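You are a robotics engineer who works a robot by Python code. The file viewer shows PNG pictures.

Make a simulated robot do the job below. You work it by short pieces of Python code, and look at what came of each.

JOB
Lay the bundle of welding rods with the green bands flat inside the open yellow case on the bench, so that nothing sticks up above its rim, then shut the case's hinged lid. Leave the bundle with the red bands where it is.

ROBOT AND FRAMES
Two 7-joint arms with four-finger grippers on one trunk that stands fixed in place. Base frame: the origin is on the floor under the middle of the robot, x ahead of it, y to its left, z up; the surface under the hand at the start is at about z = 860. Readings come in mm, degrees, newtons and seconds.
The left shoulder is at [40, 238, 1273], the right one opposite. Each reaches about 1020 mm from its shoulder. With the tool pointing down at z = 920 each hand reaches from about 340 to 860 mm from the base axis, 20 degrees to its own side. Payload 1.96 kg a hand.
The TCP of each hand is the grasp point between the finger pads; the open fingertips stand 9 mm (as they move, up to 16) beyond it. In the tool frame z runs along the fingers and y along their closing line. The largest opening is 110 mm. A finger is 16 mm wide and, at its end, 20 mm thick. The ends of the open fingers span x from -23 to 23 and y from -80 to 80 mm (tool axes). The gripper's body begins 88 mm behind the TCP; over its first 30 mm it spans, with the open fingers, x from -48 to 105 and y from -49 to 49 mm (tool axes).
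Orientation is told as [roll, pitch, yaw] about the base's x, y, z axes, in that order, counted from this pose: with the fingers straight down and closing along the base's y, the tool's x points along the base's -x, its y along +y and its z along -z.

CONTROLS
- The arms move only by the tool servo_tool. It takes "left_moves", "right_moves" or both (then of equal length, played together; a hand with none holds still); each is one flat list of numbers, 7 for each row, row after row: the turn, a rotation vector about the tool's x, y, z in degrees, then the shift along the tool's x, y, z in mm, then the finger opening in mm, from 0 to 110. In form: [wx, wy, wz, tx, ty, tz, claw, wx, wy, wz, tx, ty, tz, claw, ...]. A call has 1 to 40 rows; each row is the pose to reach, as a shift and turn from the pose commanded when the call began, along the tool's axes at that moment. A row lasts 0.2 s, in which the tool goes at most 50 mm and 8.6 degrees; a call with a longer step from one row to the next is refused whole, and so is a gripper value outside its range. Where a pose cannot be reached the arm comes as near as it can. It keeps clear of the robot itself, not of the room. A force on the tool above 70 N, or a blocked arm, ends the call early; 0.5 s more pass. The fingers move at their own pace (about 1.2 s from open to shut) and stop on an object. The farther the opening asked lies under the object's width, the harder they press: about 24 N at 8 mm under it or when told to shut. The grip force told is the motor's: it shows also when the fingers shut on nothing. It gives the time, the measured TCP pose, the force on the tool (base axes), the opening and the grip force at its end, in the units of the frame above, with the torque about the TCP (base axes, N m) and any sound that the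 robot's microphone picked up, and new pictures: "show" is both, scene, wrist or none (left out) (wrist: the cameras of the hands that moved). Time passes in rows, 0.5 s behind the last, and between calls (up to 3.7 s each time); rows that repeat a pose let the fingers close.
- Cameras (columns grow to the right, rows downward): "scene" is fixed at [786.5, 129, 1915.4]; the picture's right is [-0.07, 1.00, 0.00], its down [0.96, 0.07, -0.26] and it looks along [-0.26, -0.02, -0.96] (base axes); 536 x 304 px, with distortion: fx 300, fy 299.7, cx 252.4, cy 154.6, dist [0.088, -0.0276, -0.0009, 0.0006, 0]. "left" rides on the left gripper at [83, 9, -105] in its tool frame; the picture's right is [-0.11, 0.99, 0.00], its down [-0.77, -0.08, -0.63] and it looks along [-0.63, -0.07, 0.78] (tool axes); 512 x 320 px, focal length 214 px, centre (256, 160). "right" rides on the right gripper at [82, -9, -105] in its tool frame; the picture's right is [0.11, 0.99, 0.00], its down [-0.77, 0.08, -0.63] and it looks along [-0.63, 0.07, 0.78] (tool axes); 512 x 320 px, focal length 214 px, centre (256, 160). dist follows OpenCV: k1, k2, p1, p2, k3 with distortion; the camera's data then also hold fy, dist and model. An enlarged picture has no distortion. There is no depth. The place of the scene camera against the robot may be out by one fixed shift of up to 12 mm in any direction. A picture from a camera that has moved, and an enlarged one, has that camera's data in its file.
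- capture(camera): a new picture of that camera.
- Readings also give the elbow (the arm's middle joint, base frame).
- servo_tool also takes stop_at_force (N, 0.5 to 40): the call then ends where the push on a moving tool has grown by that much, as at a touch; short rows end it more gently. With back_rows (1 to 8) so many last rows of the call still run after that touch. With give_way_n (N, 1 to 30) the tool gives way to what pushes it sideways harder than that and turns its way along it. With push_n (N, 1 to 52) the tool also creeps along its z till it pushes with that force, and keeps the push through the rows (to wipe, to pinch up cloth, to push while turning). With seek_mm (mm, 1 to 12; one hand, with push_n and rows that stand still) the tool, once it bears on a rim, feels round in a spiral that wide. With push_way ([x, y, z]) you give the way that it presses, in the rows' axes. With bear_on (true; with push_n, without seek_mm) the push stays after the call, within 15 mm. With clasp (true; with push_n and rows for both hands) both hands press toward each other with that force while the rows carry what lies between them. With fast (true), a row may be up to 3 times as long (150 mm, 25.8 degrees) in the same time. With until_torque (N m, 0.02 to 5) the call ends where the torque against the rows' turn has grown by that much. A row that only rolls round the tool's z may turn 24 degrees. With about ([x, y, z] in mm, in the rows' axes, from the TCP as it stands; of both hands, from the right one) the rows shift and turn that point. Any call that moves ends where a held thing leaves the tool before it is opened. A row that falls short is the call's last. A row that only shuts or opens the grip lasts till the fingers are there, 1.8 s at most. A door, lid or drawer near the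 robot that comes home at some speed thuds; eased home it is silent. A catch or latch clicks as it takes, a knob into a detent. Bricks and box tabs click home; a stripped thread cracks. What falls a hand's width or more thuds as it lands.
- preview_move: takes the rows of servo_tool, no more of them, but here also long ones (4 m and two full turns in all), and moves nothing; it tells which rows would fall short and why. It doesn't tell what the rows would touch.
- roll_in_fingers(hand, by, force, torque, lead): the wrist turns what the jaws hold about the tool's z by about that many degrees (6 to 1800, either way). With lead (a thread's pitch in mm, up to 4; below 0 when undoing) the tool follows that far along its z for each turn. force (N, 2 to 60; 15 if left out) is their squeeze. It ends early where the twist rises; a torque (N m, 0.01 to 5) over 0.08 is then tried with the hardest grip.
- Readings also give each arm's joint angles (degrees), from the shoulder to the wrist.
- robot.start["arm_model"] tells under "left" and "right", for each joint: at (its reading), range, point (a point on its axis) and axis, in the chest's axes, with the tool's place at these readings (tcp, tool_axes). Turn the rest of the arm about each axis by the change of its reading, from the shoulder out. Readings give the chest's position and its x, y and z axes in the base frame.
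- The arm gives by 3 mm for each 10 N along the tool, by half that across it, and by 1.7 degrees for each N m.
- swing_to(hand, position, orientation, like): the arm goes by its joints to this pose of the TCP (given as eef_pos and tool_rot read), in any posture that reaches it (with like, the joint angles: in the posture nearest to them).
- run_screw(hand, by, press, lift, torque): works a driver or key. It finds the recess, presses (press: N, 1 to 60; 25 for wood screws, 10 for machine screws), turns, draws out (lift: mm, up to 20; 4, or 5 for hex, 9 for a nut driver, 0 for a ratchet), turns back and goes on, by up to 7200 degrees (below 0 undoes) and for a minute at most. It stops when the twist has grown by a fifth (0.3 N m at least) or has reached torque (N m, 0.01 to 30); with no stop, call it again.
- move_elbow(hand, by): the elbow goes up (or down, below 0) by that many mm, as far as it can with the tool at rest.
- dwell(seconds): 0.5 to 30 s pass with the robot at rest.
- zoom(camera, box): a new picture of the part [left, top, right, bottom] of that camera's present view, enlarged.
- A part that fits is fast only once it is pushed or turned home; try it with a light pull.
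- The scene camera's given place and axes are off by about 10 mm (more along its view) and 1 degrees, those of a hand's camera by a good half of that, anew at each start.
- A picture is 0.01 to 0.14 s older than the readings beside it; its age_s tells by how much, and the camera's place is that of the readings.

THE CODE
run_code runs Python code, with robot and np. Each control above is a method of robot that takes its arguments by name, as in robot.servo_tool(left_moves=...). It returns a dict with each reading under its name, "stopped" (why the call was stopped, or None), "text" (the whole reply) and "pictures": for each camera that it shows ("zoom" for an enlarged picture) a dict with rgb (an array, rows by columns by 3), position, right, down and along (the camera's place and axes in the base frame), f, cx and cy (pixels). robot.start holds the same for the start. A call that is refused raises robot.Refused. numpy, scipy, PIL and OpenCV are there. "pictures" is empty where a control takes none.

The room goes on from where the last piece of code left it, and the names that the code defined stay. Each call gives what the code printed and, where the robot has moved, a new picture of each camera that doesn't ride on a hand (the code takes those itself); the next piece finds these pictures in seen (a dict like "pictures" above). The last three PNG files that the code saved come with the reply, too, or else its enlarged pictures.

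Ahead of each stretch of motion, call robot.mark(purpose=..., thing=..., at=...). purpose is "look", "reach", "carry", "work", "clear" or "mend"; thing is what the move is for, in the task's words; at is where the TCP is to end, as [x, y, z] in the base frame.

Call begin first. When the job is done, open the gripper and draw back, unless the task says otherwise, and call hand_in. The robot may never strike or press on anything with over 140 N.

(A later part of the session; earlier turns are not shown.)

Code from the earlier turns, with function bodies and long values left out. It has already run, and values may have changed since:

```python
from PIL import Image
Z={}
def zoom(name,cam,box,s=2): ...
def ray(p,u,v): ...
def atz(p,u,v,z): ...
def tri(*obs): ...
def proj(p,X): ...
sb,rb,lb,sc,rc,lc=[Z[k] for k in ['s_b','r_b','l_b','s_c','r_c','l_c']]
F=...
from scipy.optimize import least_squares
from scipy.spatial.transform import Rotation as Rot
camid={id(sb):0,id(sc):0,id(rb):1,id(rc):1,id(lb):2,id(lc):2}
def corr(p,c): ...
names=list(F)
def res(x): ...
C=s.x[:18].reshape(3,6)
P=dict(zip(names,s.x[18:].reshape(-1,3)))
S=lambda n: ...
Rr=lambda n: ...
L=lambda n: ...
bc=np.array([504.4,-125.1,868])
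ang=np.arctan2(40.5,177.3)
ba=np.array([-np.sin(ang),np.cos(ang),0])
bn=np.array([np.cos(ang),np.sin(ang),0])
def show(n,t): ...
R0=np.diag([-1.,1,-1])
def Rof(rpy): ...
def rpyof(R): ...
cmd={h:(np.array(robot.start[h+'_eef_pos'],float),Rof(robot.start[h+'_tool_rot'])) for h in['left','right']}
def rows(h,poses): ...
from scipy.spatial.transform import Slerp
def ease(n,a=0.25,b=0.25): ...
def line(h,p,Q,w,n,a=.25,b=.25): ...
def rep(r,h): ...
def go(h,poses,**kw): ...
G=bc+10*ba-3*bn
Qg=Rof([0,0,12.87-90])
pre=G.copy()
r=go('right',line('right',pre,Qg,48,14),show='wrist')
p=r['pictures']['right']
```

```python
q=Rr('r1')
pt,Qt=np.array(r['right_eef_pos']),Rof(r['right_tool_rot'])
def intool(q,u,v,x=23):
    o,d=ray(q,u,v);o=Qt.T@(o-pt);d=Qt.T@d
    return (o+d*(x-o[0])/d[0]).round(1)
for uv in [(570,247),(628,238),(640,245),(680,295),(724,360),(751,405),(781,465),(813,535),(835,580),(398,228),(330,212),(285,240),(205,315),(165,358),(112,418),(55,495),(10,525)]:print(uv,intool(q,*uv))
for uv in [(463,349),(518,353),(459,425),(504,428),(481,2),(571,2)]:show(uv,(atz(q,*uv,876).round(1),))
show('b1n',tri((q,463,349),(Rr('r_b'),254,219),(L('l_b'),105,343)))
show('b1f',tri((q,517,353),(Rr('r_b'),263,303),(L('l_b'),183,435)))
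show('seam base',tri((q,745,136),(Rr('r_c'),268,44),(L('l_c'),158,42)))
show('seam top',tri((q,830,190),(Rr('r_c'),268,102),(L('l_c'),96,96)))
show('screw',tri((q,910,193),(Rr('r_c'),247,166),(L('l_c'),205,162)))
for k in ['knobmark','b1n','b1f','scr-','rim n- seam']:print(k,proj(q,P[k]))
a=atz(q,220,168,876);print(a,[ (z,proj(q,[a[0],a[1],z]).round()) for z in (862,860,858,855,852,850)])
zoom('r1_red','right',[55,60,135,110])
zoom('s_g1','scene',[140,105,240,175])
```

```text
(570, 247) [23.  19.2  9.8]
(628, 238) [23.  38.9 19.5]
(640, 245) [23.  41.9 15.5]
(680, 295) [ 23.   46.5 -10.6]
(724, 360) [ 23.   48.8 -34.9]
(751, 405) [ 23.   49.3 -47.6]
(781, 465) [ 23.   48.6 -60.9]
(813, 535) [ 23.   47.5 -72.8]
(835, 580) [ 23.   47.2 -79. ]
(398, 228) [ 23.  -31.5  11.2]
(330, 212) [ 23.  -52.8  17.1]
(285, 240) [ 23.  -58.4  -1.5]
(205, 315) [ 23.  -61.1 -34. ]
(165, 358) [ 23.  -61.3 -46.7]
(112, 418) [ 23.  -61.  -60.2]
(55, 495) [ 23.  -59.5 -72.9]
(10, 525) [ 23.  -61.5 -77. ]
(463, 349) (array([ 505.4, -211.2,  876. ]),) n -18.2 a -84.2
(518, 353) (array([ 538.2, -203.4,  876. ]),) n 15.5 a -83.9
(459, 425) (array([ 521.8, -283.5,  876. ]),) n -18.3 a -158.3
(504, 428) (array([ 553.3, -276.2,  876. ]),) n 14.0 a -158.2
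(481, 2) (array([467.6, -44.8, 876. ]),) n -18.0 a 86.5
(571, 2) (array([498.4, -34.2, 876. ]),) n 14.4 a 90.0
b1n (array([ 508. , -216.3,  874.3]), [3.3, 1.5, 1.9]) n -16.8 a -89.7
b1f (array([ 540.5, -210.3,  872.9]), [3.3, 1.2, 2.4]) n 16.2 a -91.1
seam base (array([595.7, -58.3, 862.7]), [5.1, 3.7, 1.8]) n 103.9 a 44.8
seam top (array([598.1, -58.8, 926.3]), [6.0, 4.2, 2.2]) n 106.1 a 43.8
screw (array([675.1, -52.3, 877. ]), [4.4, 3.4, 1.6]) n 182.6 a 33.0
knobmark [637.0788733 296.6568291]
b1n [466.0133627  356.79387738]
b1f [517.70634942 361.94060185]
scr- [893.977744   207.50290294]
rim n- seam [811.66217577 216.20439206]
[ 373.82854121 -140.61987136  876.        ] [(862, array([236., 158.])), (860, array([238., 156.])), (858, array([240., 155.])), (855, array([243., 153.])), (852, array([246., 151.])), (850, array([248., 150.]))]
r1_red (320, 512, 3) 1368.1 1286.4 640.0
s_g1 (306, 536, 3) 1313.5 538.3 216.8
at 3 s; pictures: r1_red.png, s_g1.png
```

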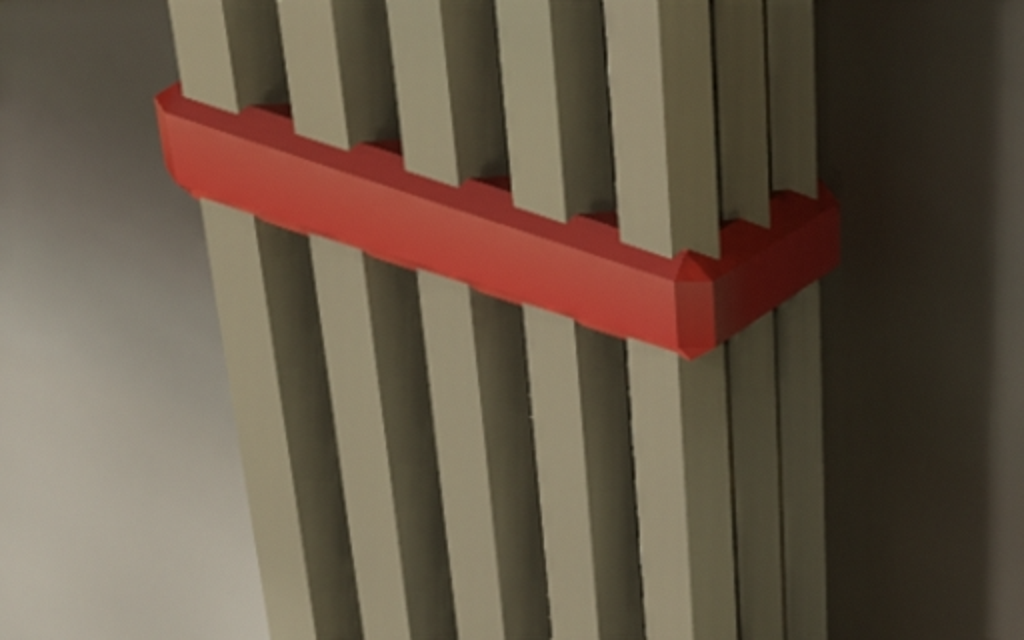

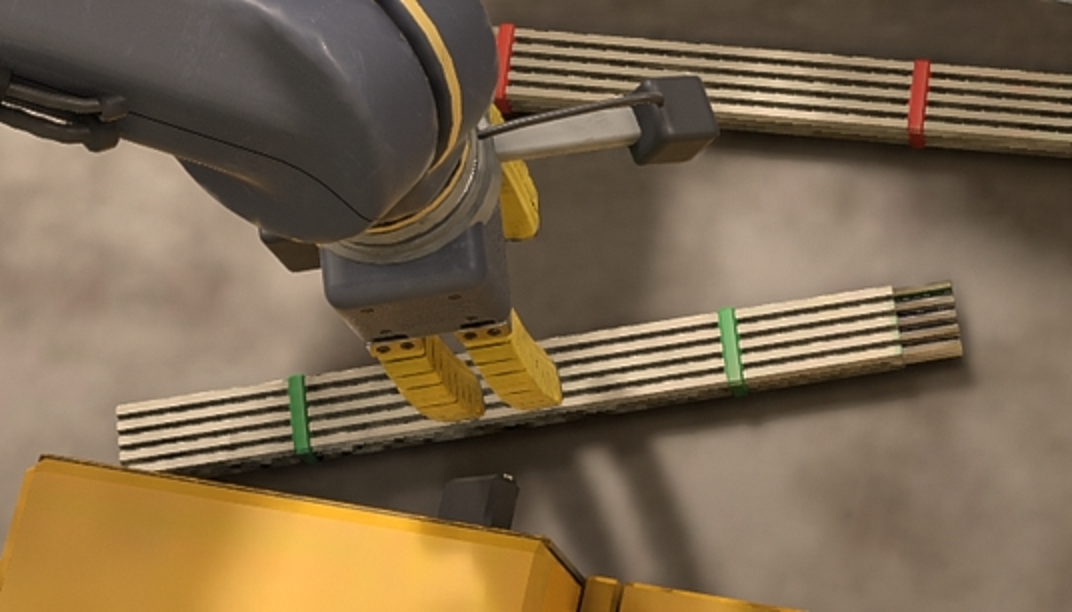

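```python
r1=Z['r1'];rk=Z['r_k'];lk=Z['l_k'];sx=Z['s_box']
camid.update({id(r1):1,id(rk):1,id(lk):2,id(sx):0})
F['b1n'].append((r1,463,349));F['b1f'].append((r1,517,353));F['end-n'].append((r1,459,425))
F['base n- seam'].append((r1,745,136));F['rim n- seam'].append((r1,828,193));F['scr-'].append((r1,910,193))
F['box top n+']=[(rc,237,138),(sx,720,190),(r1,872,335)]
F['knob low']=[(rk,517,346),(lk,447,272)];F['knob hi']=[(rk,641,453),(lk,495,355)]
extra=[]
def fingsym(C):
    q=corr(r1,C[1]);o=[]
    for a,b in [((570,247),(398,228)),((628,238),(330,212)),((751,405),(165,358)),((813,535),(55,495))]:
        o.append((intool2(q,*a)[1]+intool2(q,*b)[1])/2/0.7)
    return o
pt1,Qt1=pt.copy(),Qt.copy()
def intool2(q,u,v,x=23):
    o,d=ray(q,u,v);o=Qt1.T@(o-pt1);d=Qt1.T@d
    return (o+d*(x-o[0])/d[0])
def BA():
    global names,C,P
    names=list(F); X0=np.array([tri(*F[k])[0] for k in names])
    s=least_squares(lambda x:np.r_[res(x),fingsym(x[:18].reshape(3,6))],np.r_[np.zeros(18),X0.ravel()],loss='soft_l1',f_scale=2)
    C=s.x[:18].reshape(3,6);print(C.round(2),s.cost)
    P=dict(zip(names,s.x[18:].reshape(-1,3)))
    for k in P:show(k,(P[k].round(1),))
np.set_printoptions(suppress=True)
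BA();print(fingsym(C))
q=Rr('r1')
for uv in [(570,247),(628,238),(680,295),(724,360),(751,405),(813,535),(398,228),(330,212),(205,315),(165,358),(55,495)]:print(uv,intool(q,*uv))
```

```text
[[ -2.7    1.24 -20.25  -0.54   0.53   0.51]
 [  8.87   2.37   7.91   0.13   0.09   0.06]
 [ -0.63  -0.71   2.78   0.07   0.4   -0.26]] 24.05550707009857
b1n (array([ 511.8, -209.1,  879.5]),) n -11.5 a -83.5
b1f (array([ 543.2, -202.8,  879.4]),) n 20.5 a -84.4
b2n (array([471.5, -34.3, 879.2]),) n -11.9 a 95.8
b2f (array([502.8, -26.8, 879.6]),) n 20.3 a 96.2
end-n (array([ 528.9, -282.1,  877.7]),) n -11.1 a -158.5
end+n (array([452.9,  60.5, 875.8]),) n -8.9 a 192.4
end+f (array([479. ,  65.2, 876.3]),) n 17.6 a 191.2
knobmark (array([ 560.3, -108.1,  928.1]),) n 58.3 a 4.1
rim n+ (array([646.7, 387.3, 929.2]),) n 252.8 a 467.8
rim n- (array([599.4, -69.8, 929.4]),) n 104.9 a 32.8
rim n- seam (array([600.4, -56.2, 929.1]),) n 108.9 a 45.8
rim n+ seam (array([645.2, 372.7, 929.3]),) n 248.1 a 453.9
rim f+ (array([803.9, 372.1, 929.4]),) n 402.7 a 418.0
in f+ (array([788.9, 357.1, 929.3]),) n 384.7 a 406.7
in n+ (array([658.9, 371.3, 929.3]),) n 261.2 a 449.5
in f- (array([744.6, -70.1, 929.3]),) n 246.4 a 0.1
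lid+ (array([ 852.6,  365.5, 1085.6]),) n 448.7 a 400.7
lid- (array([ 803.7,  -91. , 1085.7]),) n 299.4 a -33.4
lidroot+ (array([809.4, 370.1, 937.2]),) n 407.6 a 414.8
lidroot- (array([761.9, -82.7, 937.2]),) n 260.5 a -16.0
scr+ (array([723.5, 350. , 877.1]),) n 319.4 a 414.4
scr- (array([679.6, -50.3, 877. ]),) n 187.5 a 33.9
base n- seam (array([599.5, -55.9, 864. ]),) n 108.1 a 46.3
box top n+ (array([594.5, -75.5, 982.3]),) n 98.9 a 28.3
knob low (array([ 558.4, -130.6,  910.8]),) n 51.4 a -17.4
knob hi (array([ 561.3, -106.9,  935.3]),) n 59.5 a 5.1
[np.float64(-0.060836690358126846), np.float64(-1.0266781648647187), np.float64(0.22688365682133188), np.float64(0.253780698425276)]
(570, 247) [23.  23.4  3.5]
(628, 238) [23.  41.7 12.5]
(680, 295) [ 23.   48.7 -15.3]
(724, 360) [ 23.   50.9 -37.7]
(751, 405) [ 23.   51.3 -49.4]
(813, 535) [ 23.   49.8 -72.8]
(398, 228) [ 23.  -23.5   4.7]
(330, 212) [ 23.  -43.1  10. ]
(205, 315) [ 23.  -50.9 -37.1]
(165, 358) [ 23.  -51.  -48.8]
(55, 495) [ 23.  -49.4 -72.9]
at 3 s; pictures: none, as the robot has not moved
```

```python
G=bc+20*ba+1.5*bn;G[2]=872
Qg2=Rot.from_rotvec(np.radians(-3)*ba).as_matrix()@Qg
p0,Q0=cmd['right'];sl=Slerp([0,1],Rot.from_matrix([Q0,Qg2]))
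zs=list(np.arange(960,884,-5.))+[882,880,878,876,874,872]
ps=[]
for z in zs:
    s=min(1,(965-z)/30);p=p0+(G-p0)*s;p[2]=z;ps.append((p,sl(s).as_matrix(),48))
robot.mark(purpose='reach',thing='bundle of welding rods with the green bands',at=[float(G[0]),float(G[1]),877.])
r=go('right',ps,stop_at_force=3,show='wrist')
def keep(r,h,n):
    p=r['pictures'][h];p['s']=2;Z[n]=p
    Image.fromarray(p['rgb']).resize((1024,640),Image.BICUBIC).save(n+'.png')
keep(r,'right','r2')
zoom('s_g2','scene',[140,105,240,175]);zoom('l_g2','left',[0,20,160,120]);
```

```text
t 8.2 stopped stopped in row 22 (right hand): the force on the tool changed by as much as was asked; the commanded pose now lies on the row's line, as far along as the tool got
  eef_pos [501.2, -104.1, 877.0]
  tool_rot [2.7, -0.1, -77.0]
  wrist_force [0.0, -0.7, 0.7]
  ft_torque [0.04, 0.03, 0.0]
  width 49.3
  gripper_force 2.7
  joint angles [98.1, 22.1, -129.3, 112.4, -117.4, 62.3, -27.9]
  elbow [458.7, -378.0, 1312.4]
  > right joints allow a turn about the tool's z of: [240.0, -150.0]
  > stopped in row 22 (right hand): the force on the tool changed by as much as was asked; the commanded pose now lies on the row's line, as far along as the tool got
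s_g2 (306, 536, 3) 1313.5 538.3 216.8
l_g2 (320, 512, 3) 684.0 819.2 448.0
at 8 s; pictures: scene, r2.png, s_g2.png, l_g2.png
```

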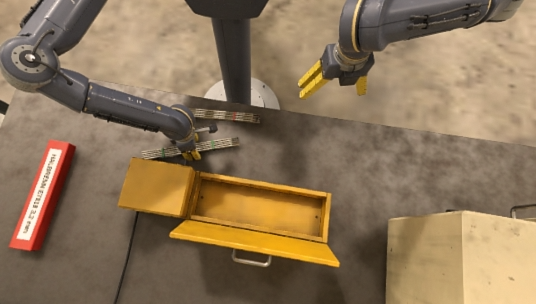

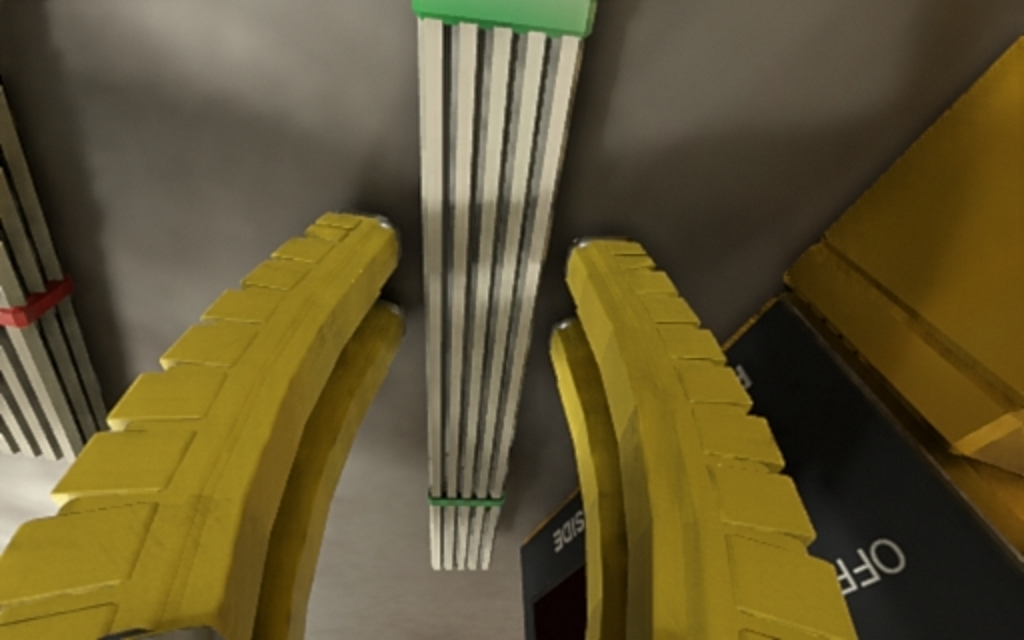

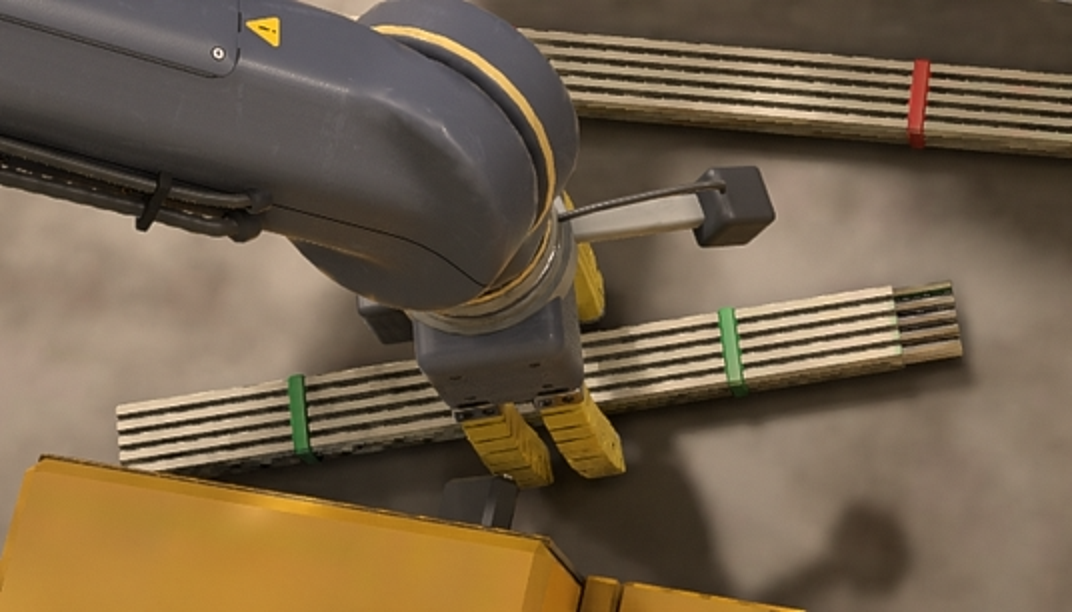

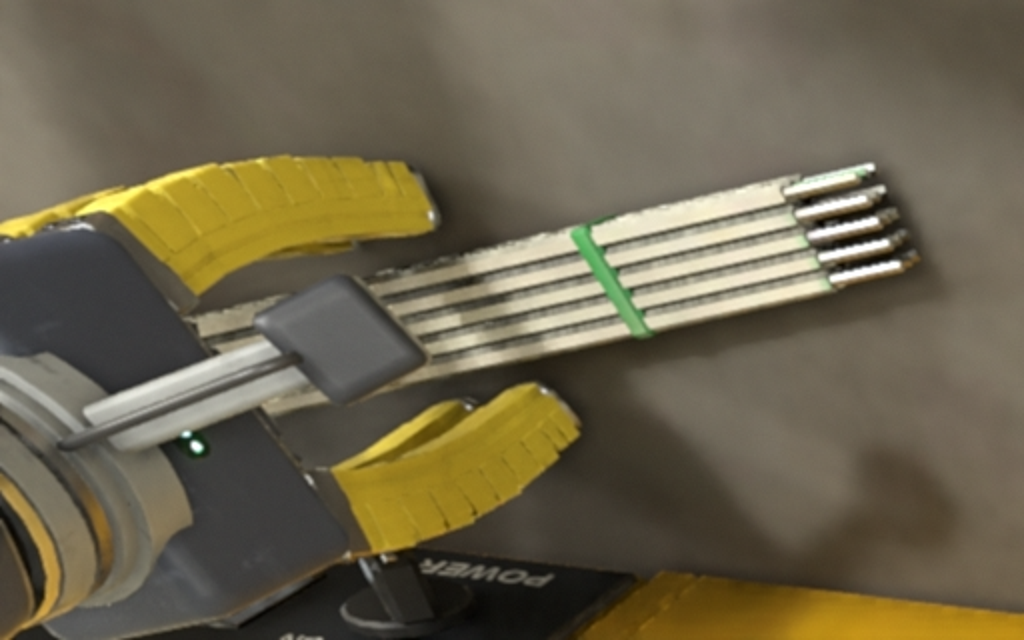

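```python
p0,Q0=cmd['right']
r=go('right',[(p0+[0,0,0.7],Q0,0)])
if 22<r['right_width']<36:
    p0,Q0=cmd['right']
    tgt=p0+[0,0,25]-3*bn
    robot.mark(purpose='carry',thing='bundle of welding rods with the green bands',at=[701.,150.,892.])
    r=go('right',line('right',tgt,Q0,0,4,.5,.25),show='wrist')
    keep(r,'right','r3');zoom('s_g3','scene',[140,105,240,175]);zoom('l_g3','left',[0,20,160,120]);
```

```text
t 9.2 stopped None
  eef_pos [501.5, -103.8, 878.1]
  tool_rot [3.2, 0.0, -77.0]
  wrist_force [0.6, -1.2, 3.4]
  ft_torque [0.0, -0.01, 0.0]
  width 30.3
  gripper_force 25.4
  joint angles [98.2, 22.1, -129.3, 112.8, -118.2, 62.3, -27.2]
  elbow [457.2, -380.6, 1309.7]
  > right joints allow a turn about the tool's z of: [240.0, -150.0]
t 10.5 stopped None
  eef_pos [497.8, -106.6, 902.6]
  tool_rot [3.2, 0.1, -77.1]
  wrist_force [0.4, -0.6, -5.4]
  ft_torque [0.06, 0.02, -0.01]
  width 28.7
  gripper_force 26.2
  joint angles [100.7, 23.1, -128.5, 115.1, -116.7, 63.6, -27.8]
  elbow [455.4, -388.5, 1328.3]
  > right joints allow a turn about the tool's z of: [240.0, -150.0]
s_g3 (306, 536, 3) 1313.5 538.3 216.8
l_g3 (320, 512, 3) 684.0 819.2 448.0
at 10 s; pictures: scene, r3.png, s_g3.png, l_g3.png
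```

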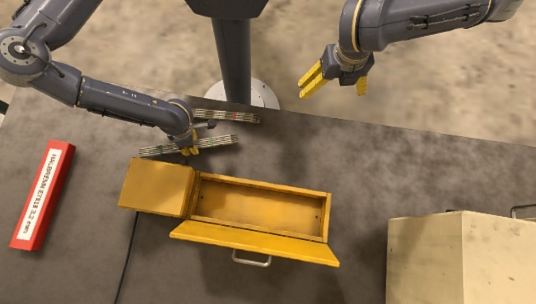

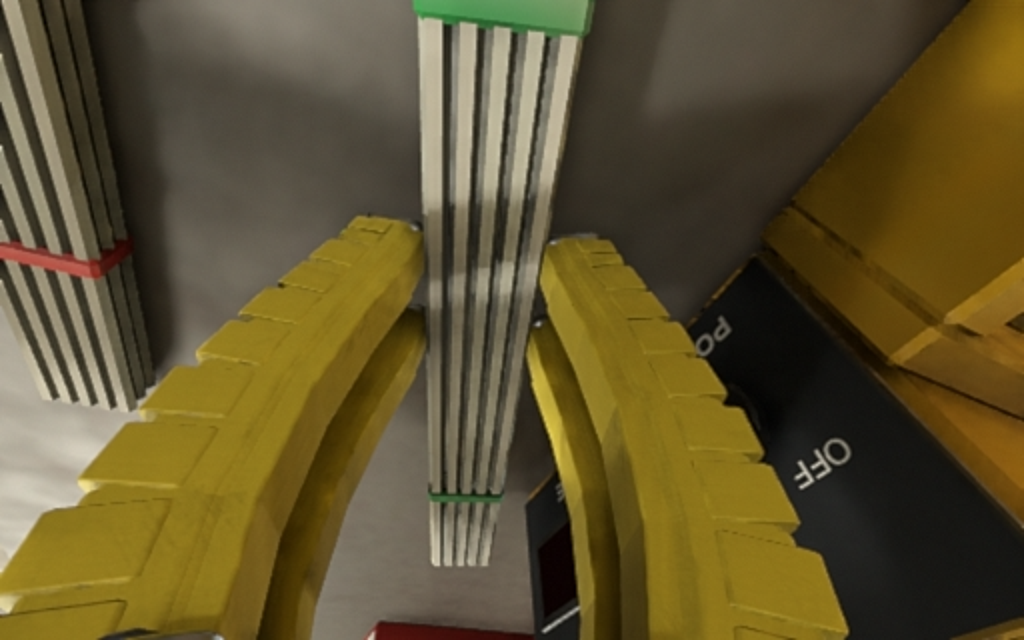

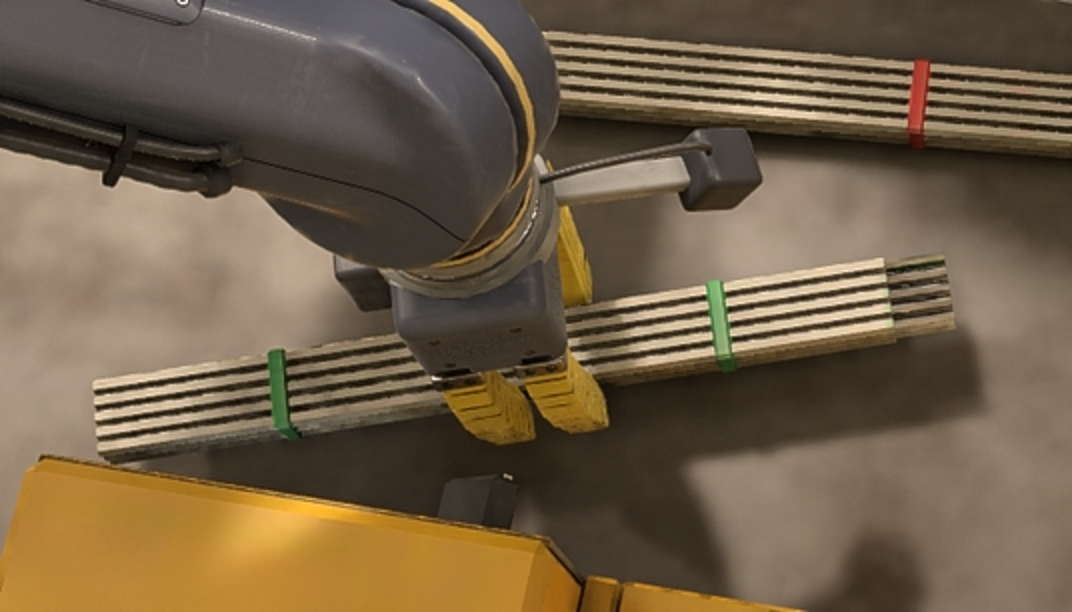

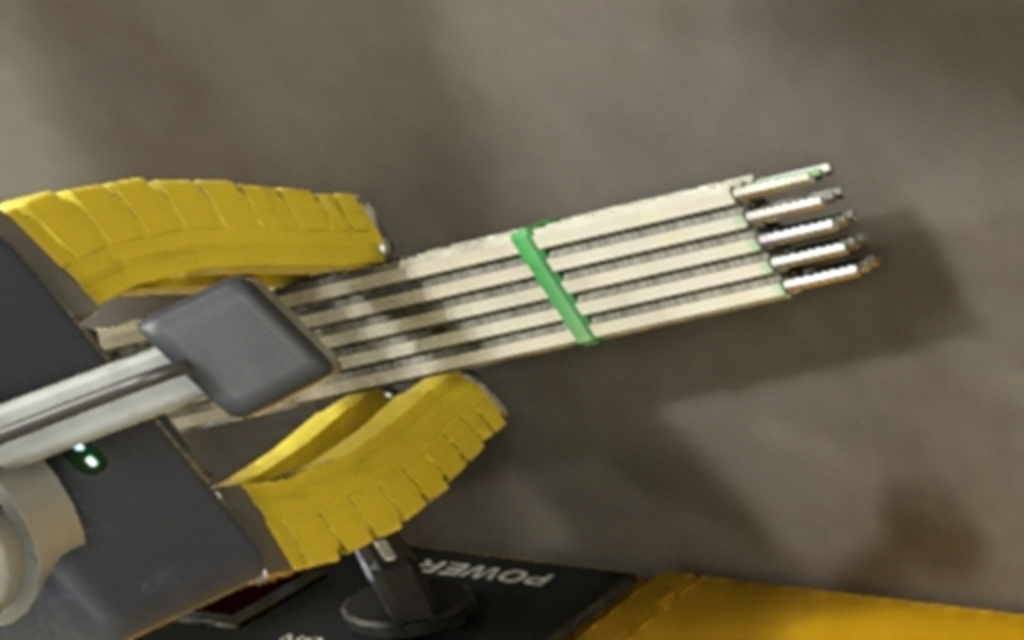

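```python
from scipy.interpolate import CubicSpline,PchipInterpolator
ca=np.radians(-5.95); cu=np.array([np.cos(ca),np.sin(ca),0]); cv_=np.array([-np.sin(ca),np.cos(ca),0]); ez=np.array([0,0,1.])
cc=(P['scr+']+P['scr-'])/2; cc[2]=0;print(cc)
p0,Q0=cmd['right']
Qp=Rot.from_euler('z',-5.95-12.87,degrees=True).as_matrix()@Q0
def spline(pts,n,a=.25,b=.25):
    pts=np.array(pts,float);d=np.r_[0,np.cumsum(np.linalg.norm(np.diff(pts,axis=0),axis=1))]
    cs=CubicSpline(d/d[-1],pts,bc_type='natural');s=ease(n,a,b);return cs(s),s
end=cc+[0,0,960]-2*cu
pp,ss=spline([p0,[491,-92,960],[508,-30,1012],[595,80,1028],[682,140,1005],end],18)
sl=Slerp([0,1],Rot.from_matrix([Q0,Qp]))
ps=[(p,sl(np.clip((s-.05)/.75,0,1)).as_matrix(),0) for p,s in zip(pp,ss)]
def boxd(X,lo,hi):
    c=np.array([(X-cc)@cu,(X-cc)@cv_,X[2]]);return np.linalg.norm(np.maximum(0,np.maximum(np.array(lo)-c,c-np.array(hi))))
mins=[]
for p,Q,_ in ps:
    pts=[p+Q@np.array([x,y,17]) for x in np.linspace(-182,178,37) for y in(-16,16)]+[p+Q@np.array([x,y,z]) for x in(-24,24) for y,z in[(38,15),(46,-20),(49,-50),(49,-90)]]
    mins.append([min(boxd(X,*b) for X in pts) for b in [([-84,-435,860],[80,-230,983]),([-114,-300,895],[-80,-265,938]),([-80,-232,860],[80,232,929])]])
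print(np.round(mins).T)
pv=robot.preview_move(right_moves=rows('right',ps))['text'];print(pv)
if 'every row' in pv and np.min(mins)>8:
    r=go('right',ps,show='wrist');keep(r,'right','r4');zoom('s_c4','scene',[160,162,350,272]);zoom('l_c4','left',[70,100,320,256])
```

```text
[701.522836   149.85403556   0.        ]
[[ 18.  20.  24.  31.  36.  37.  38.  36.  32.  29.  29.  27.  28.  34.
   41.  45.  47.  48.]
 [ 12.  14.  23.  27.  43.  56.  64.  70.  73.  73.  73.  78.  88.  97.
  100. 102. 104. 104.]
 [ 62.  65.  72.  76.  77.  83.  88.  89.  87.  84.  83.  81.  76.  63.
   45.  28.  17.  13.]]
every row is in reach
t 14.5 stopped None
  eef_pos [700.5, 149.0, 961.2]
  tool_rot [2.7, 0.0, -95.9]
  wrist_force [-0.6, -0.2, -5.1]
  ft_torque [0.04, 0.03, 0.0]
  width 28.7
  gripper_force 25.9
  joint angles [92.4, -15.5, -118.8, 40.3, -92.5, 85.3, -56.6]
  elbow [459.0, -92.9, 1277.0]
  > right joints allow a turn about the tool's z of: [230.0, -110.0]
s_c4 (306, 536, 3) 844.2 261.0 -20.8
l_c4 (320, 512, 3) 437.8 380.9 123.1
at 14 s; pictures: scene, r4.png, s_c4.png, l_c4.png
```

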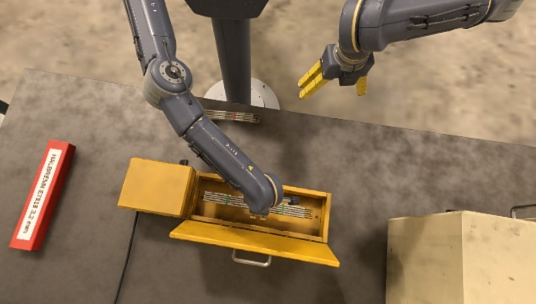

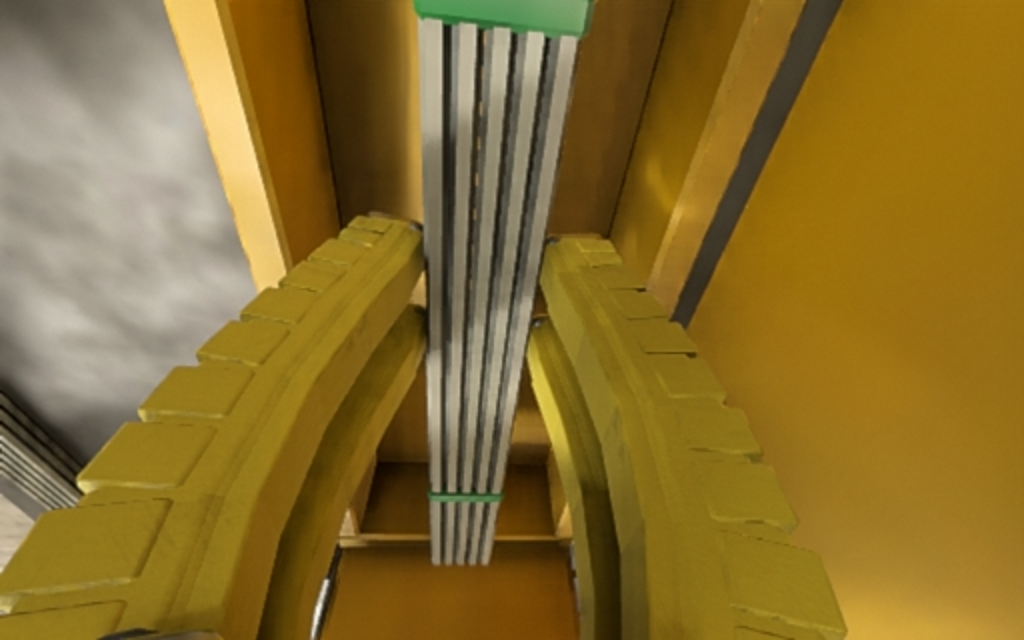

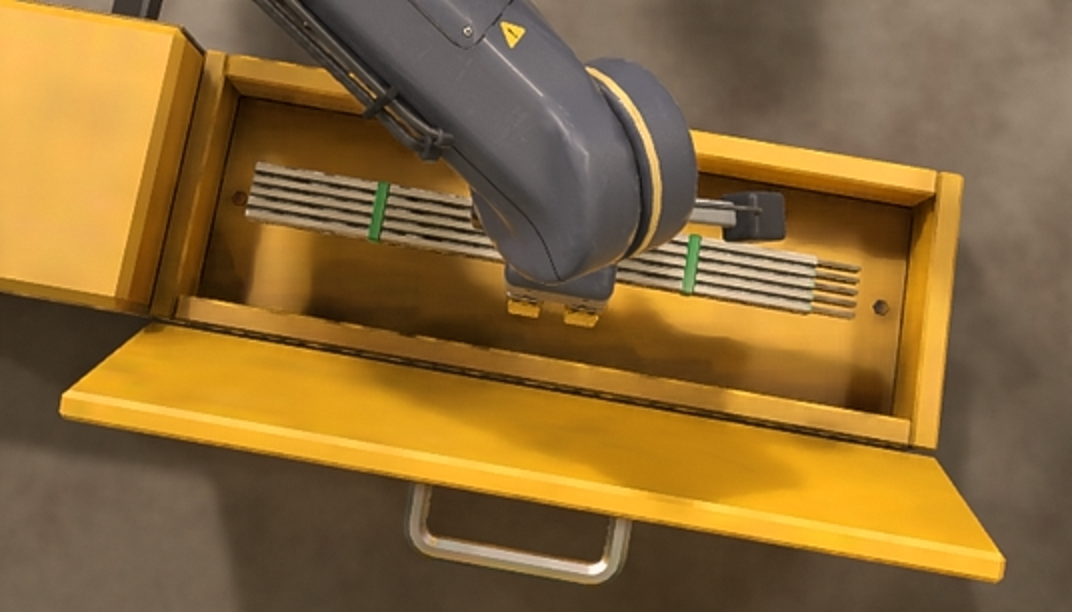

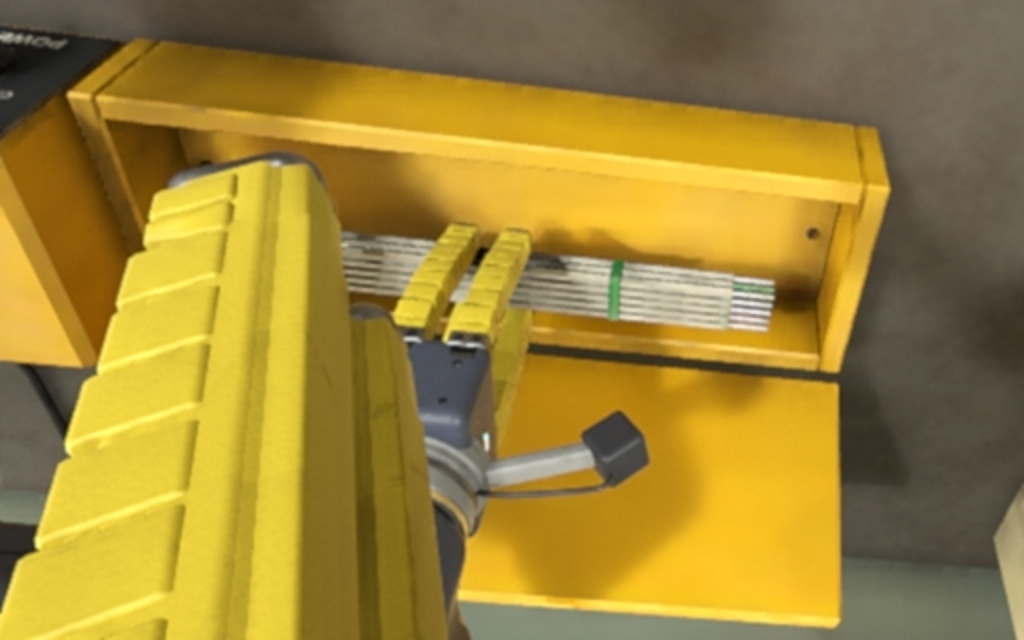

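```python
pl=cc+[0,0,900]+1*cu
print(robot.preview_move(right_moves=rows('right',[(pl-[0,0,16],Qp,0)]))['text'])
robot.mark(purpose='carry',thing='bundle of welding rods with the green bands',at=[float(pl[0]),float(pl[1]),890.])
r=go('right',line('right',pl,Qp,0,6,.25,.4))
if not r['stopped']:
    r=go('right',[(pl-[0,0,2*i],Qp,0) for i in range(1,9)],stop_at_force=5,show='wrist')
    keep(r,'right','r5');zoom('s_c5','scene',[160,162,350,272]);zoom('l_c5','left',[70,100,320,256])
```

```text
every row is in reach
t 16.0 stopped None
  eef_pos [701.9, 148.4, 900.5]
  tool_rot [3.1, 0.1, -95.9]
  wrist_force [0.3, -0.4, -5.8]
  ft_torque [0.04, 0.0, 0.05]
  width 28.7
  gripper_force 25.6
  joint angles [86.0, -17.5, -120.1, 34.2, -93.6, 82.0, -57.9]
  elbow [452.3, -78.0, 1228.0]
  > right joints allow a turn about the tool's z of: [230.0, -110.0]
t 17.8 stopped stopped in row 6 (right hand): the force on the tool changed by as much as was asked; the commanded pose now lies on the row's line, as far along as the tool got
  eef_pos [702.5, 149.1, 893.9]
  tool_rot [3.1, 0.0, -95.9]
  wrist_force [-0.2, 0.7, -3.0]
  ft_torque [-0.03, 0.0, -0.01]
  width 28.7
  gripper_force 26.2
  joint angles [85.4, -17.6, -120.2, 33.8, -93.7, 81.7, -57.8]
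  elbow [449.7, -78.4, 1222.9]
  > right joints allow a turn about the tool's z of: [230.0, -110.0]
  > stopped in row 6 (right hand): the force on the tool changed by as much as was asked; the commanded pose now lies on the row's line, as far along as the tool got
s_c5 (306, 536, 3) 844.2 261.0 -20.8
l_c5 (320, 512, 3) 437.8 380.9 123.1
at 18 s; pictures: scene, r5.png, s_c5.png, l_c5.png
```

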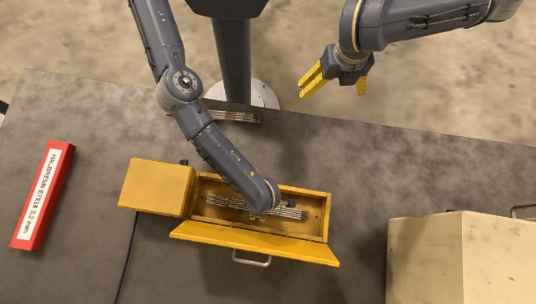

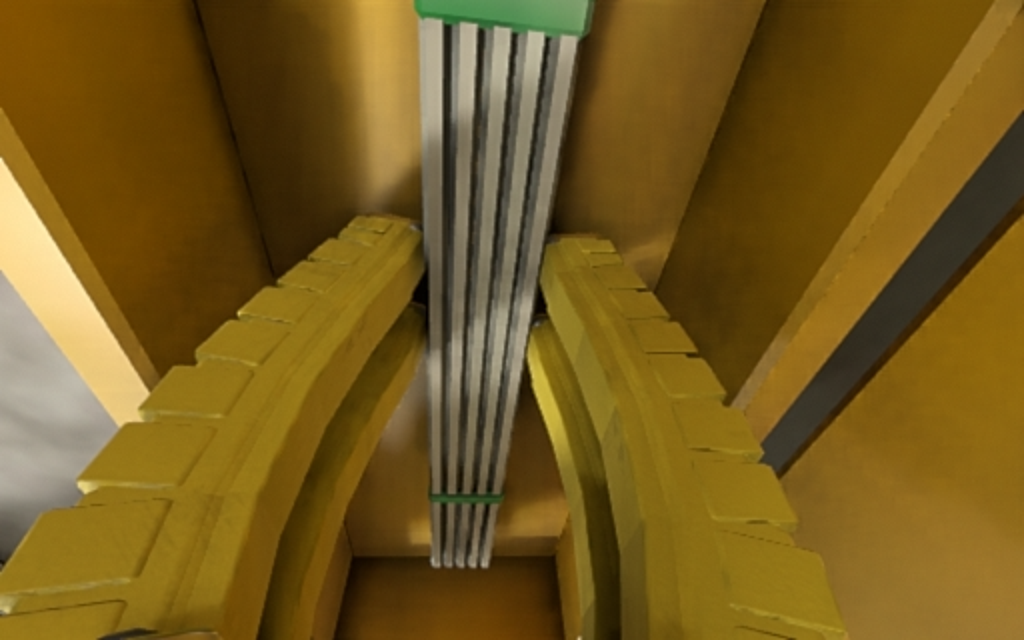

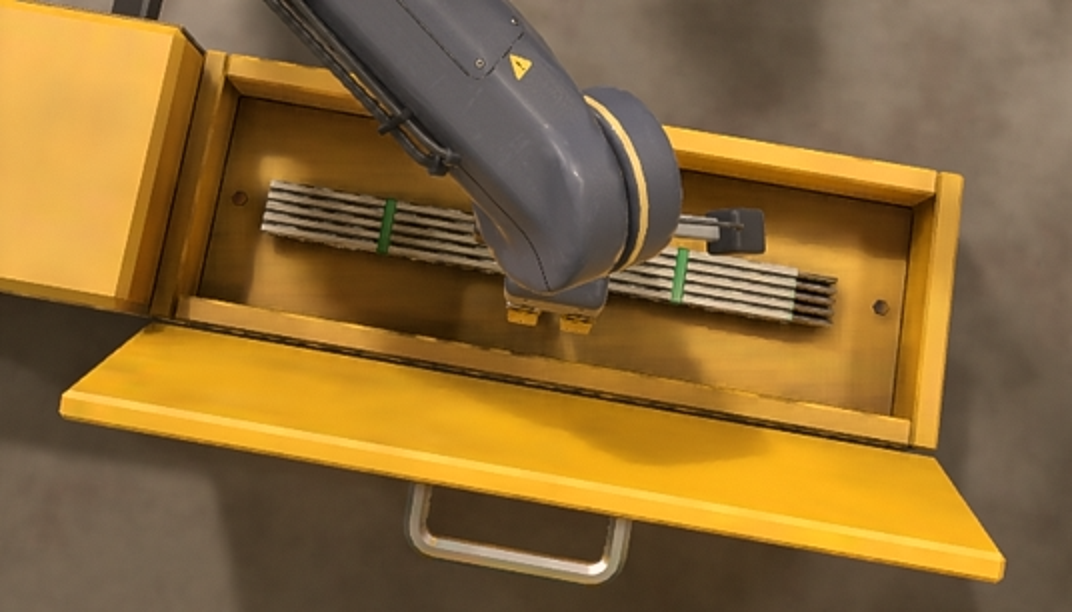

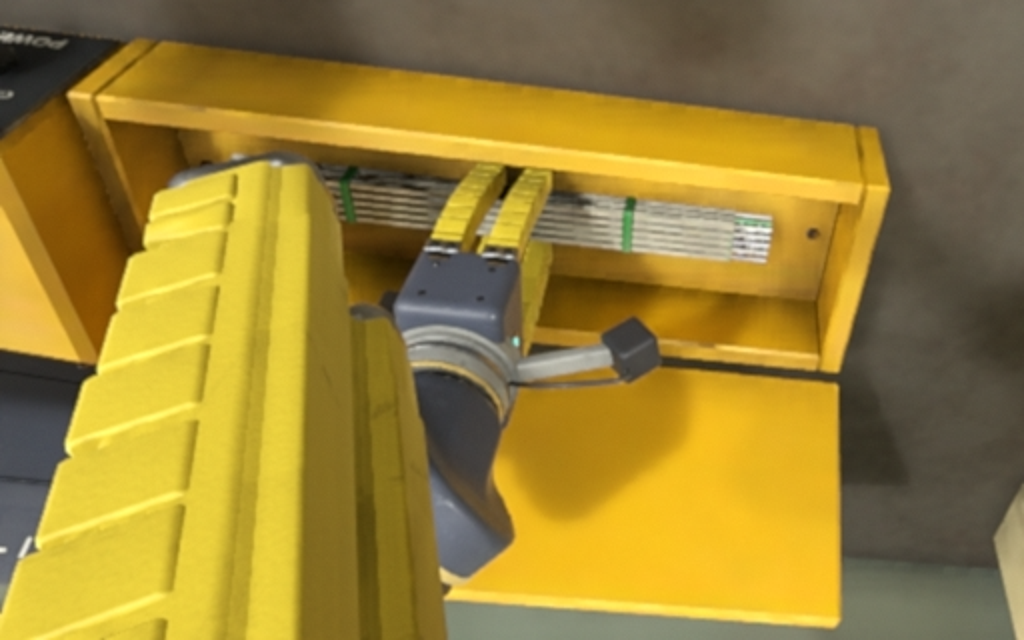

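```python
def cs(X): X=np.array(X)-cc; return np.array([X@cu,X@cv_,X[2]]).round(1)
def W(u,v,z): return cc+u*cu+v*cv_+z*ez
for k in ['rim n+','rim n-','rim f+','in f+','in f-','lid+','lid-','lidroot+','lidroot-']:print(k,cs(P[k]))
for z in [1070,1050,1030,1000]:
    print(z,[cs(atz(S('s_h'),*uv,z)) for uv in [(480,375),(484,347),(476,404),(252,250),(732,320)]])
print('edge',[cs(atz(S('s_h'),*uv,z)) for uv,z in [((500,154),1086),((500,174),1088),((500,222),1085),((500,233),1082)]])
def Qlid(tilt,sg,side=0):
    return Rot.from_rotvec(np.radians(-tilt)*cv_).as_matrix()@Rot.from_rotvec(np.radians(-side)*cu).as_matrix()@Rof([0,0,-5.95+sg])
# kinematics
def fk(h,q):
    m=robot.start['arm_model'][h];T=np.eye(4);pts=[]
    for a,p,q0,qq in zip(m['axis'],m['point'],m['at'],q):
        a=np.array(a);p=np.array(p);pts.append(T[:3,:3]@p+T[:3,3])
        Rj=Rot.from_rotvec(np.radians(qq-q0)*a/np.linalg.norm(a)).as_matrix();Tj=np.eye(4);Tj[:3,:3]=Rj;Tj[:3,3]=p-Rj@p;T=T@Tj
    ch=np.array(robot.start['chest position'])
    return T[:3,:3]@m['tcp']+T[:3,3]+ch,T[:3,:3]@np.array(m['tool_axes']).T,np.array(pts)+ch
print(fk('right',r['right_joint angles'])[0])
def ik(h,p,Q,q0):
    rg=np.array(robot.start['arm_model'][h]['range'])
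    def f(q):
        a,b,_=fk(h,q);return np.r_[a-p,np.degrees(Rot.from_matrix(b@Q.T).as_rotvec())*5,(q-q0)*0.003]
    s=least_squares(f,np.clip(q0,rg[:,0]+2.1,rg[:,1]-2.1),bounds=(rg[:,0]+2,rg[:,1]-2));return s.x.round(),np.linalg.norm(s.fun[:6]).round(1)
for sg in[90,-90]:
  for side in [0,20]:
    for tilt in [10,14,18,22]:
        print(sg,side,tilt,*ik('left',W(172,0,1050),Qlid(tilt,sg,side),np.array(r['left_joint angles'])))
```

```text
rim n+ [-79.2 230.5 929.2]
rim n- [ -78.9 -229.   929.4]
rim f+ [ 78.8 231.7 929.4]
in f+ [ 65.4 215.2 929.3]
in f- [  65.7 -214.3  929.3]
lid+ [ 127.9  230.1 1085.6]
lid- [ 126.6 -228.9 1085.7]
lidroot+ [ 84.5 230.2 937.2]
lidroot- [  84.1 -225.1  937.2]
1070 [array([ 166.9,   -0.1, 1070. ]), array([ 161.5,   -0.2, 1070. ]), array([ 172.5,   -0. , 1070. ]), array([ 150.8,  -49.8, 1070. ]), array([ 148.2,   48.6, 1070. ])]
1050 [array([ 168.6,    0.2, 1050. ]), array([ 163.1,    0.1, 1050. ]), array([ 174.3,    0.3, 1050. ]), array([ 152.1,  -50.7, 1050. ]), array([ 149.5,   50. , 1050. ])]
1030 [array([ 170.3,    0.5, 1030. ]), array([ 164.7,    0.4, 1030. ]), array([ 176.2,    0.6, 1030. ]), array([ 153.4,  -51.5, 1030. ]), array([ 150.8,   51.4, 1030. ])]
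1000 [array([ 172.9,    1. , 1000. ]), array([ 167. ,    0.9, 1000. ]), array([ 178.9,    1.1, 1000. ]), array([ 155.4,  -52.8, 1000. ]), array([ 152.7,   53.6, 1000. ])]
edge [array([ 123.5,   -3.3, 1086. ]), array([ 127.2,   -2.7, 1088. ]), array([ 136.4,   -1.2, 1085. ]), array([ 138.7,   -0.8, 1082. ])]
[702.28394701 148.20167187 894.47925191]
90 0 10 [  90.   -3.  -88.   10. -122.   95. -112.] 7.9
90 0 14 [  89.    3.  -88.   23. -123.   92. -102.] 0.0
90 0 18 [  88.    8.  -85.   36. -128.   89.  -94.] 0.0
90 0 22 [  86.   12.  -82.   45. -133.   87.  -88.] 0.0
90 20 10 [  88.    2.  -81.   10. -107.   94. -120.] 11.3
90 20 14 [  88.    3.  -80.   12. -107.   91. -120.] 0.0
90 20 18 [  85.   12.  -76.   32. -111.   85. -107.] 0.0
90 20 22 [  83.   16.  -74.   41. -115.   81. -101.] 0.0
-90 0 10 [ 111.   14. -145.   85. -129.   28. -170.] 184.8
-90 0 14 [ 111.   14. -145.   84. -131.   28. -170.] 167.8
-90 0 18 [ 111.   14. -145.   83. -132.   28. -170.] 150.8
-90 0 22 [ 111.   14. -145.   83. -134.   28. -170.] 133.8
-90 20 10 [ 110.   19. -145.   82. -122.    8. -170.] 170.2
-90 20 14 [ 110.   19. -145.   81. -123.    7. -170.] 153.8
-90 20 18 [ 109.   19. -145.   80. -125.    6. -170.] 137.3
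-90 20 22 [ 109.   19. -145.   79. -127.    5. -170.] 120.6
at 18 s; pictures: none, as the robot has not moved
```

```python
p0,Q0=cmd['right']
robot.mark(purpose='clear',thing='bundle of welding rods with the green bands',at=[float(p0[0]),float(p0[1]),float(p0[2])])
r=go('right',[(p0,Q0,46)])
p0,Q0=cmd['right'];print(cs(p0))
VR=-185
Qe=Qlid(10,-90);end=W(128,VR,1069)
pp,ss=spline([p0,W(0,-2,935),W(3,-12,985),W(28,-75,1085),W(72,-150,1132),W(113,-182,1122),W(124,VR,1092),end],18,.2,.35)
sl=Slerp([0,1],Rot.from_matrix([Q0,Qe]))
ps=[(p,sl(np.clip((s-.2)/.6,0,1)).as_matrix(),46 if p[2]<975 else 58) for p,s in zip(pp,ss)]
HU,HZ=82.5,931.
def lidc(X,phi):
    c=cs(X);f=np.radians(phi);du,dz=c[0]-HU,c[2]-HZ
    return np.array([-du*np.cos(f)+dz*np.sin(f),c[1],du*np.sin(f)+dz*np.cos(f)])
def lidW(rho,v,n,phi):
    f=np.radians(phi);return W(HU-rho*np.cos(f)+n*np.sin(f),v,HZ+rho*np.sin(f)+n*np.cos(f))
def lidd(X,phi):
    c=lidc(X,phi);return np.linalg.norm(np.maximum(0,np.maximum(np.array([0,-231,0])-c,c-np.array([164,231,12]))))
def fingpts(p,Q,w):
    o=w/2
    return [p+Q@np.array([x,s*y,z]) for x in(-24,24) for s in(-1,1) for y,z in[(o,10),(o+10,14),(o+19,16),(o+23,0),(o,0),(o+1,-20),(o*.7+32,-20),(o*.45+40,-45),(49,-70),(49,-90),(49,-130)]]
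mins=[[min(lidd(X,106.3) for X in fingpts(*q_)),min(boxd(X,[-84,-435,860],[80,-230,983]) for X in fingpts(*q_))] for q_ in ps]
print(np.round(mins).T);print(np.array([cs(p) for p in pp]).T.round())
pv=robot.preview_move(right_moves=rows('right',ps))['text'];print(pv)
if 'every row' in pv and np.min(mins)>6:
    robot.mark(purpose='reach',thing="case's hinged lid",at=[float(v) for v in end])
    r=go('right',ps,show='wrist');keep(r,'right','r6');zoom('s_c6','scene',[160,162,350,272]);zoom('l_c6','left',[70,100,320,256])
```

```text
t 18.6 stopped None
  eef_pos [702.7, 148.4, 894.5]
  tool_rot [3.1, 0.0, -95.9]
  wrist_force [0.5, -0.2, -0.5]
  ft_torque [-0.01, 0.0, 0.03]
  width 47.4
  gripper_force 3.5
  joint angles [85.3, -17.9, -120.2, 33.1, -93.7, 81.8, -58.2]
  elbow [448.6, -75.3, 1221.2]
  > right joints allow a turn about the tool's z of: [230.0, -110.0]
[  1.1  -0.6 893.9]
[[ 36.  35.  37.  43.  42.  46.  47.  46.  43.  39.  36.  38.  35.  22.
   14.  15.  18.  17.]
 [205. 205. 204. 199. 190. 178. 167. 157. 150. 144. 140. 134. 123. 105.
   87.  75.  68.  65.]]
[[   1.    0.   -0.    1.    4.   10.   16.   24.   33.   45.   61.   85.
   108.  119.  124.  126.  128.  128.]
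 [  -1.   -1.   -2.   -6.  -16.  -29.  -46.  -66.  -88. -113. -138. -162.
  -179. -184. -185. -185. -185. -185.]
 [ 898.  912.  934.  964.  995. 1024. 1051. 1076. 1098. 1116. 1128. 1134.
  1127. 1110. 1092. 1079. 1072. 1069.]]
every row is in reach
t 22.6 stopped None
  eef_pos [809.6, -47.6, 1069.2]
  tool_rot [9.6, -0.1, -95.8]
  wrist_force [-0.8, 0.7, 0.3]
  ft_torque [-0.02, 0.02, 0.02]
  width 59.7
  gripper_force 2.5
  joint angles [100.9, 1.4, -119.1, 42.8, -92.7, 85.9, -71.7]
  elbow [479.7, -219.3, 1341.5]
  > right joints allow a turn about the tool's z of: [240.0, -100.0]
s_c6 (306, 536, 3) 844.2 261.0 -20.8
l_c6 (320, 512, 3) 437.8 380.9 123.1
at 23 s; pictures: scene, r6.png, s_c6.png, l_c6.png
```

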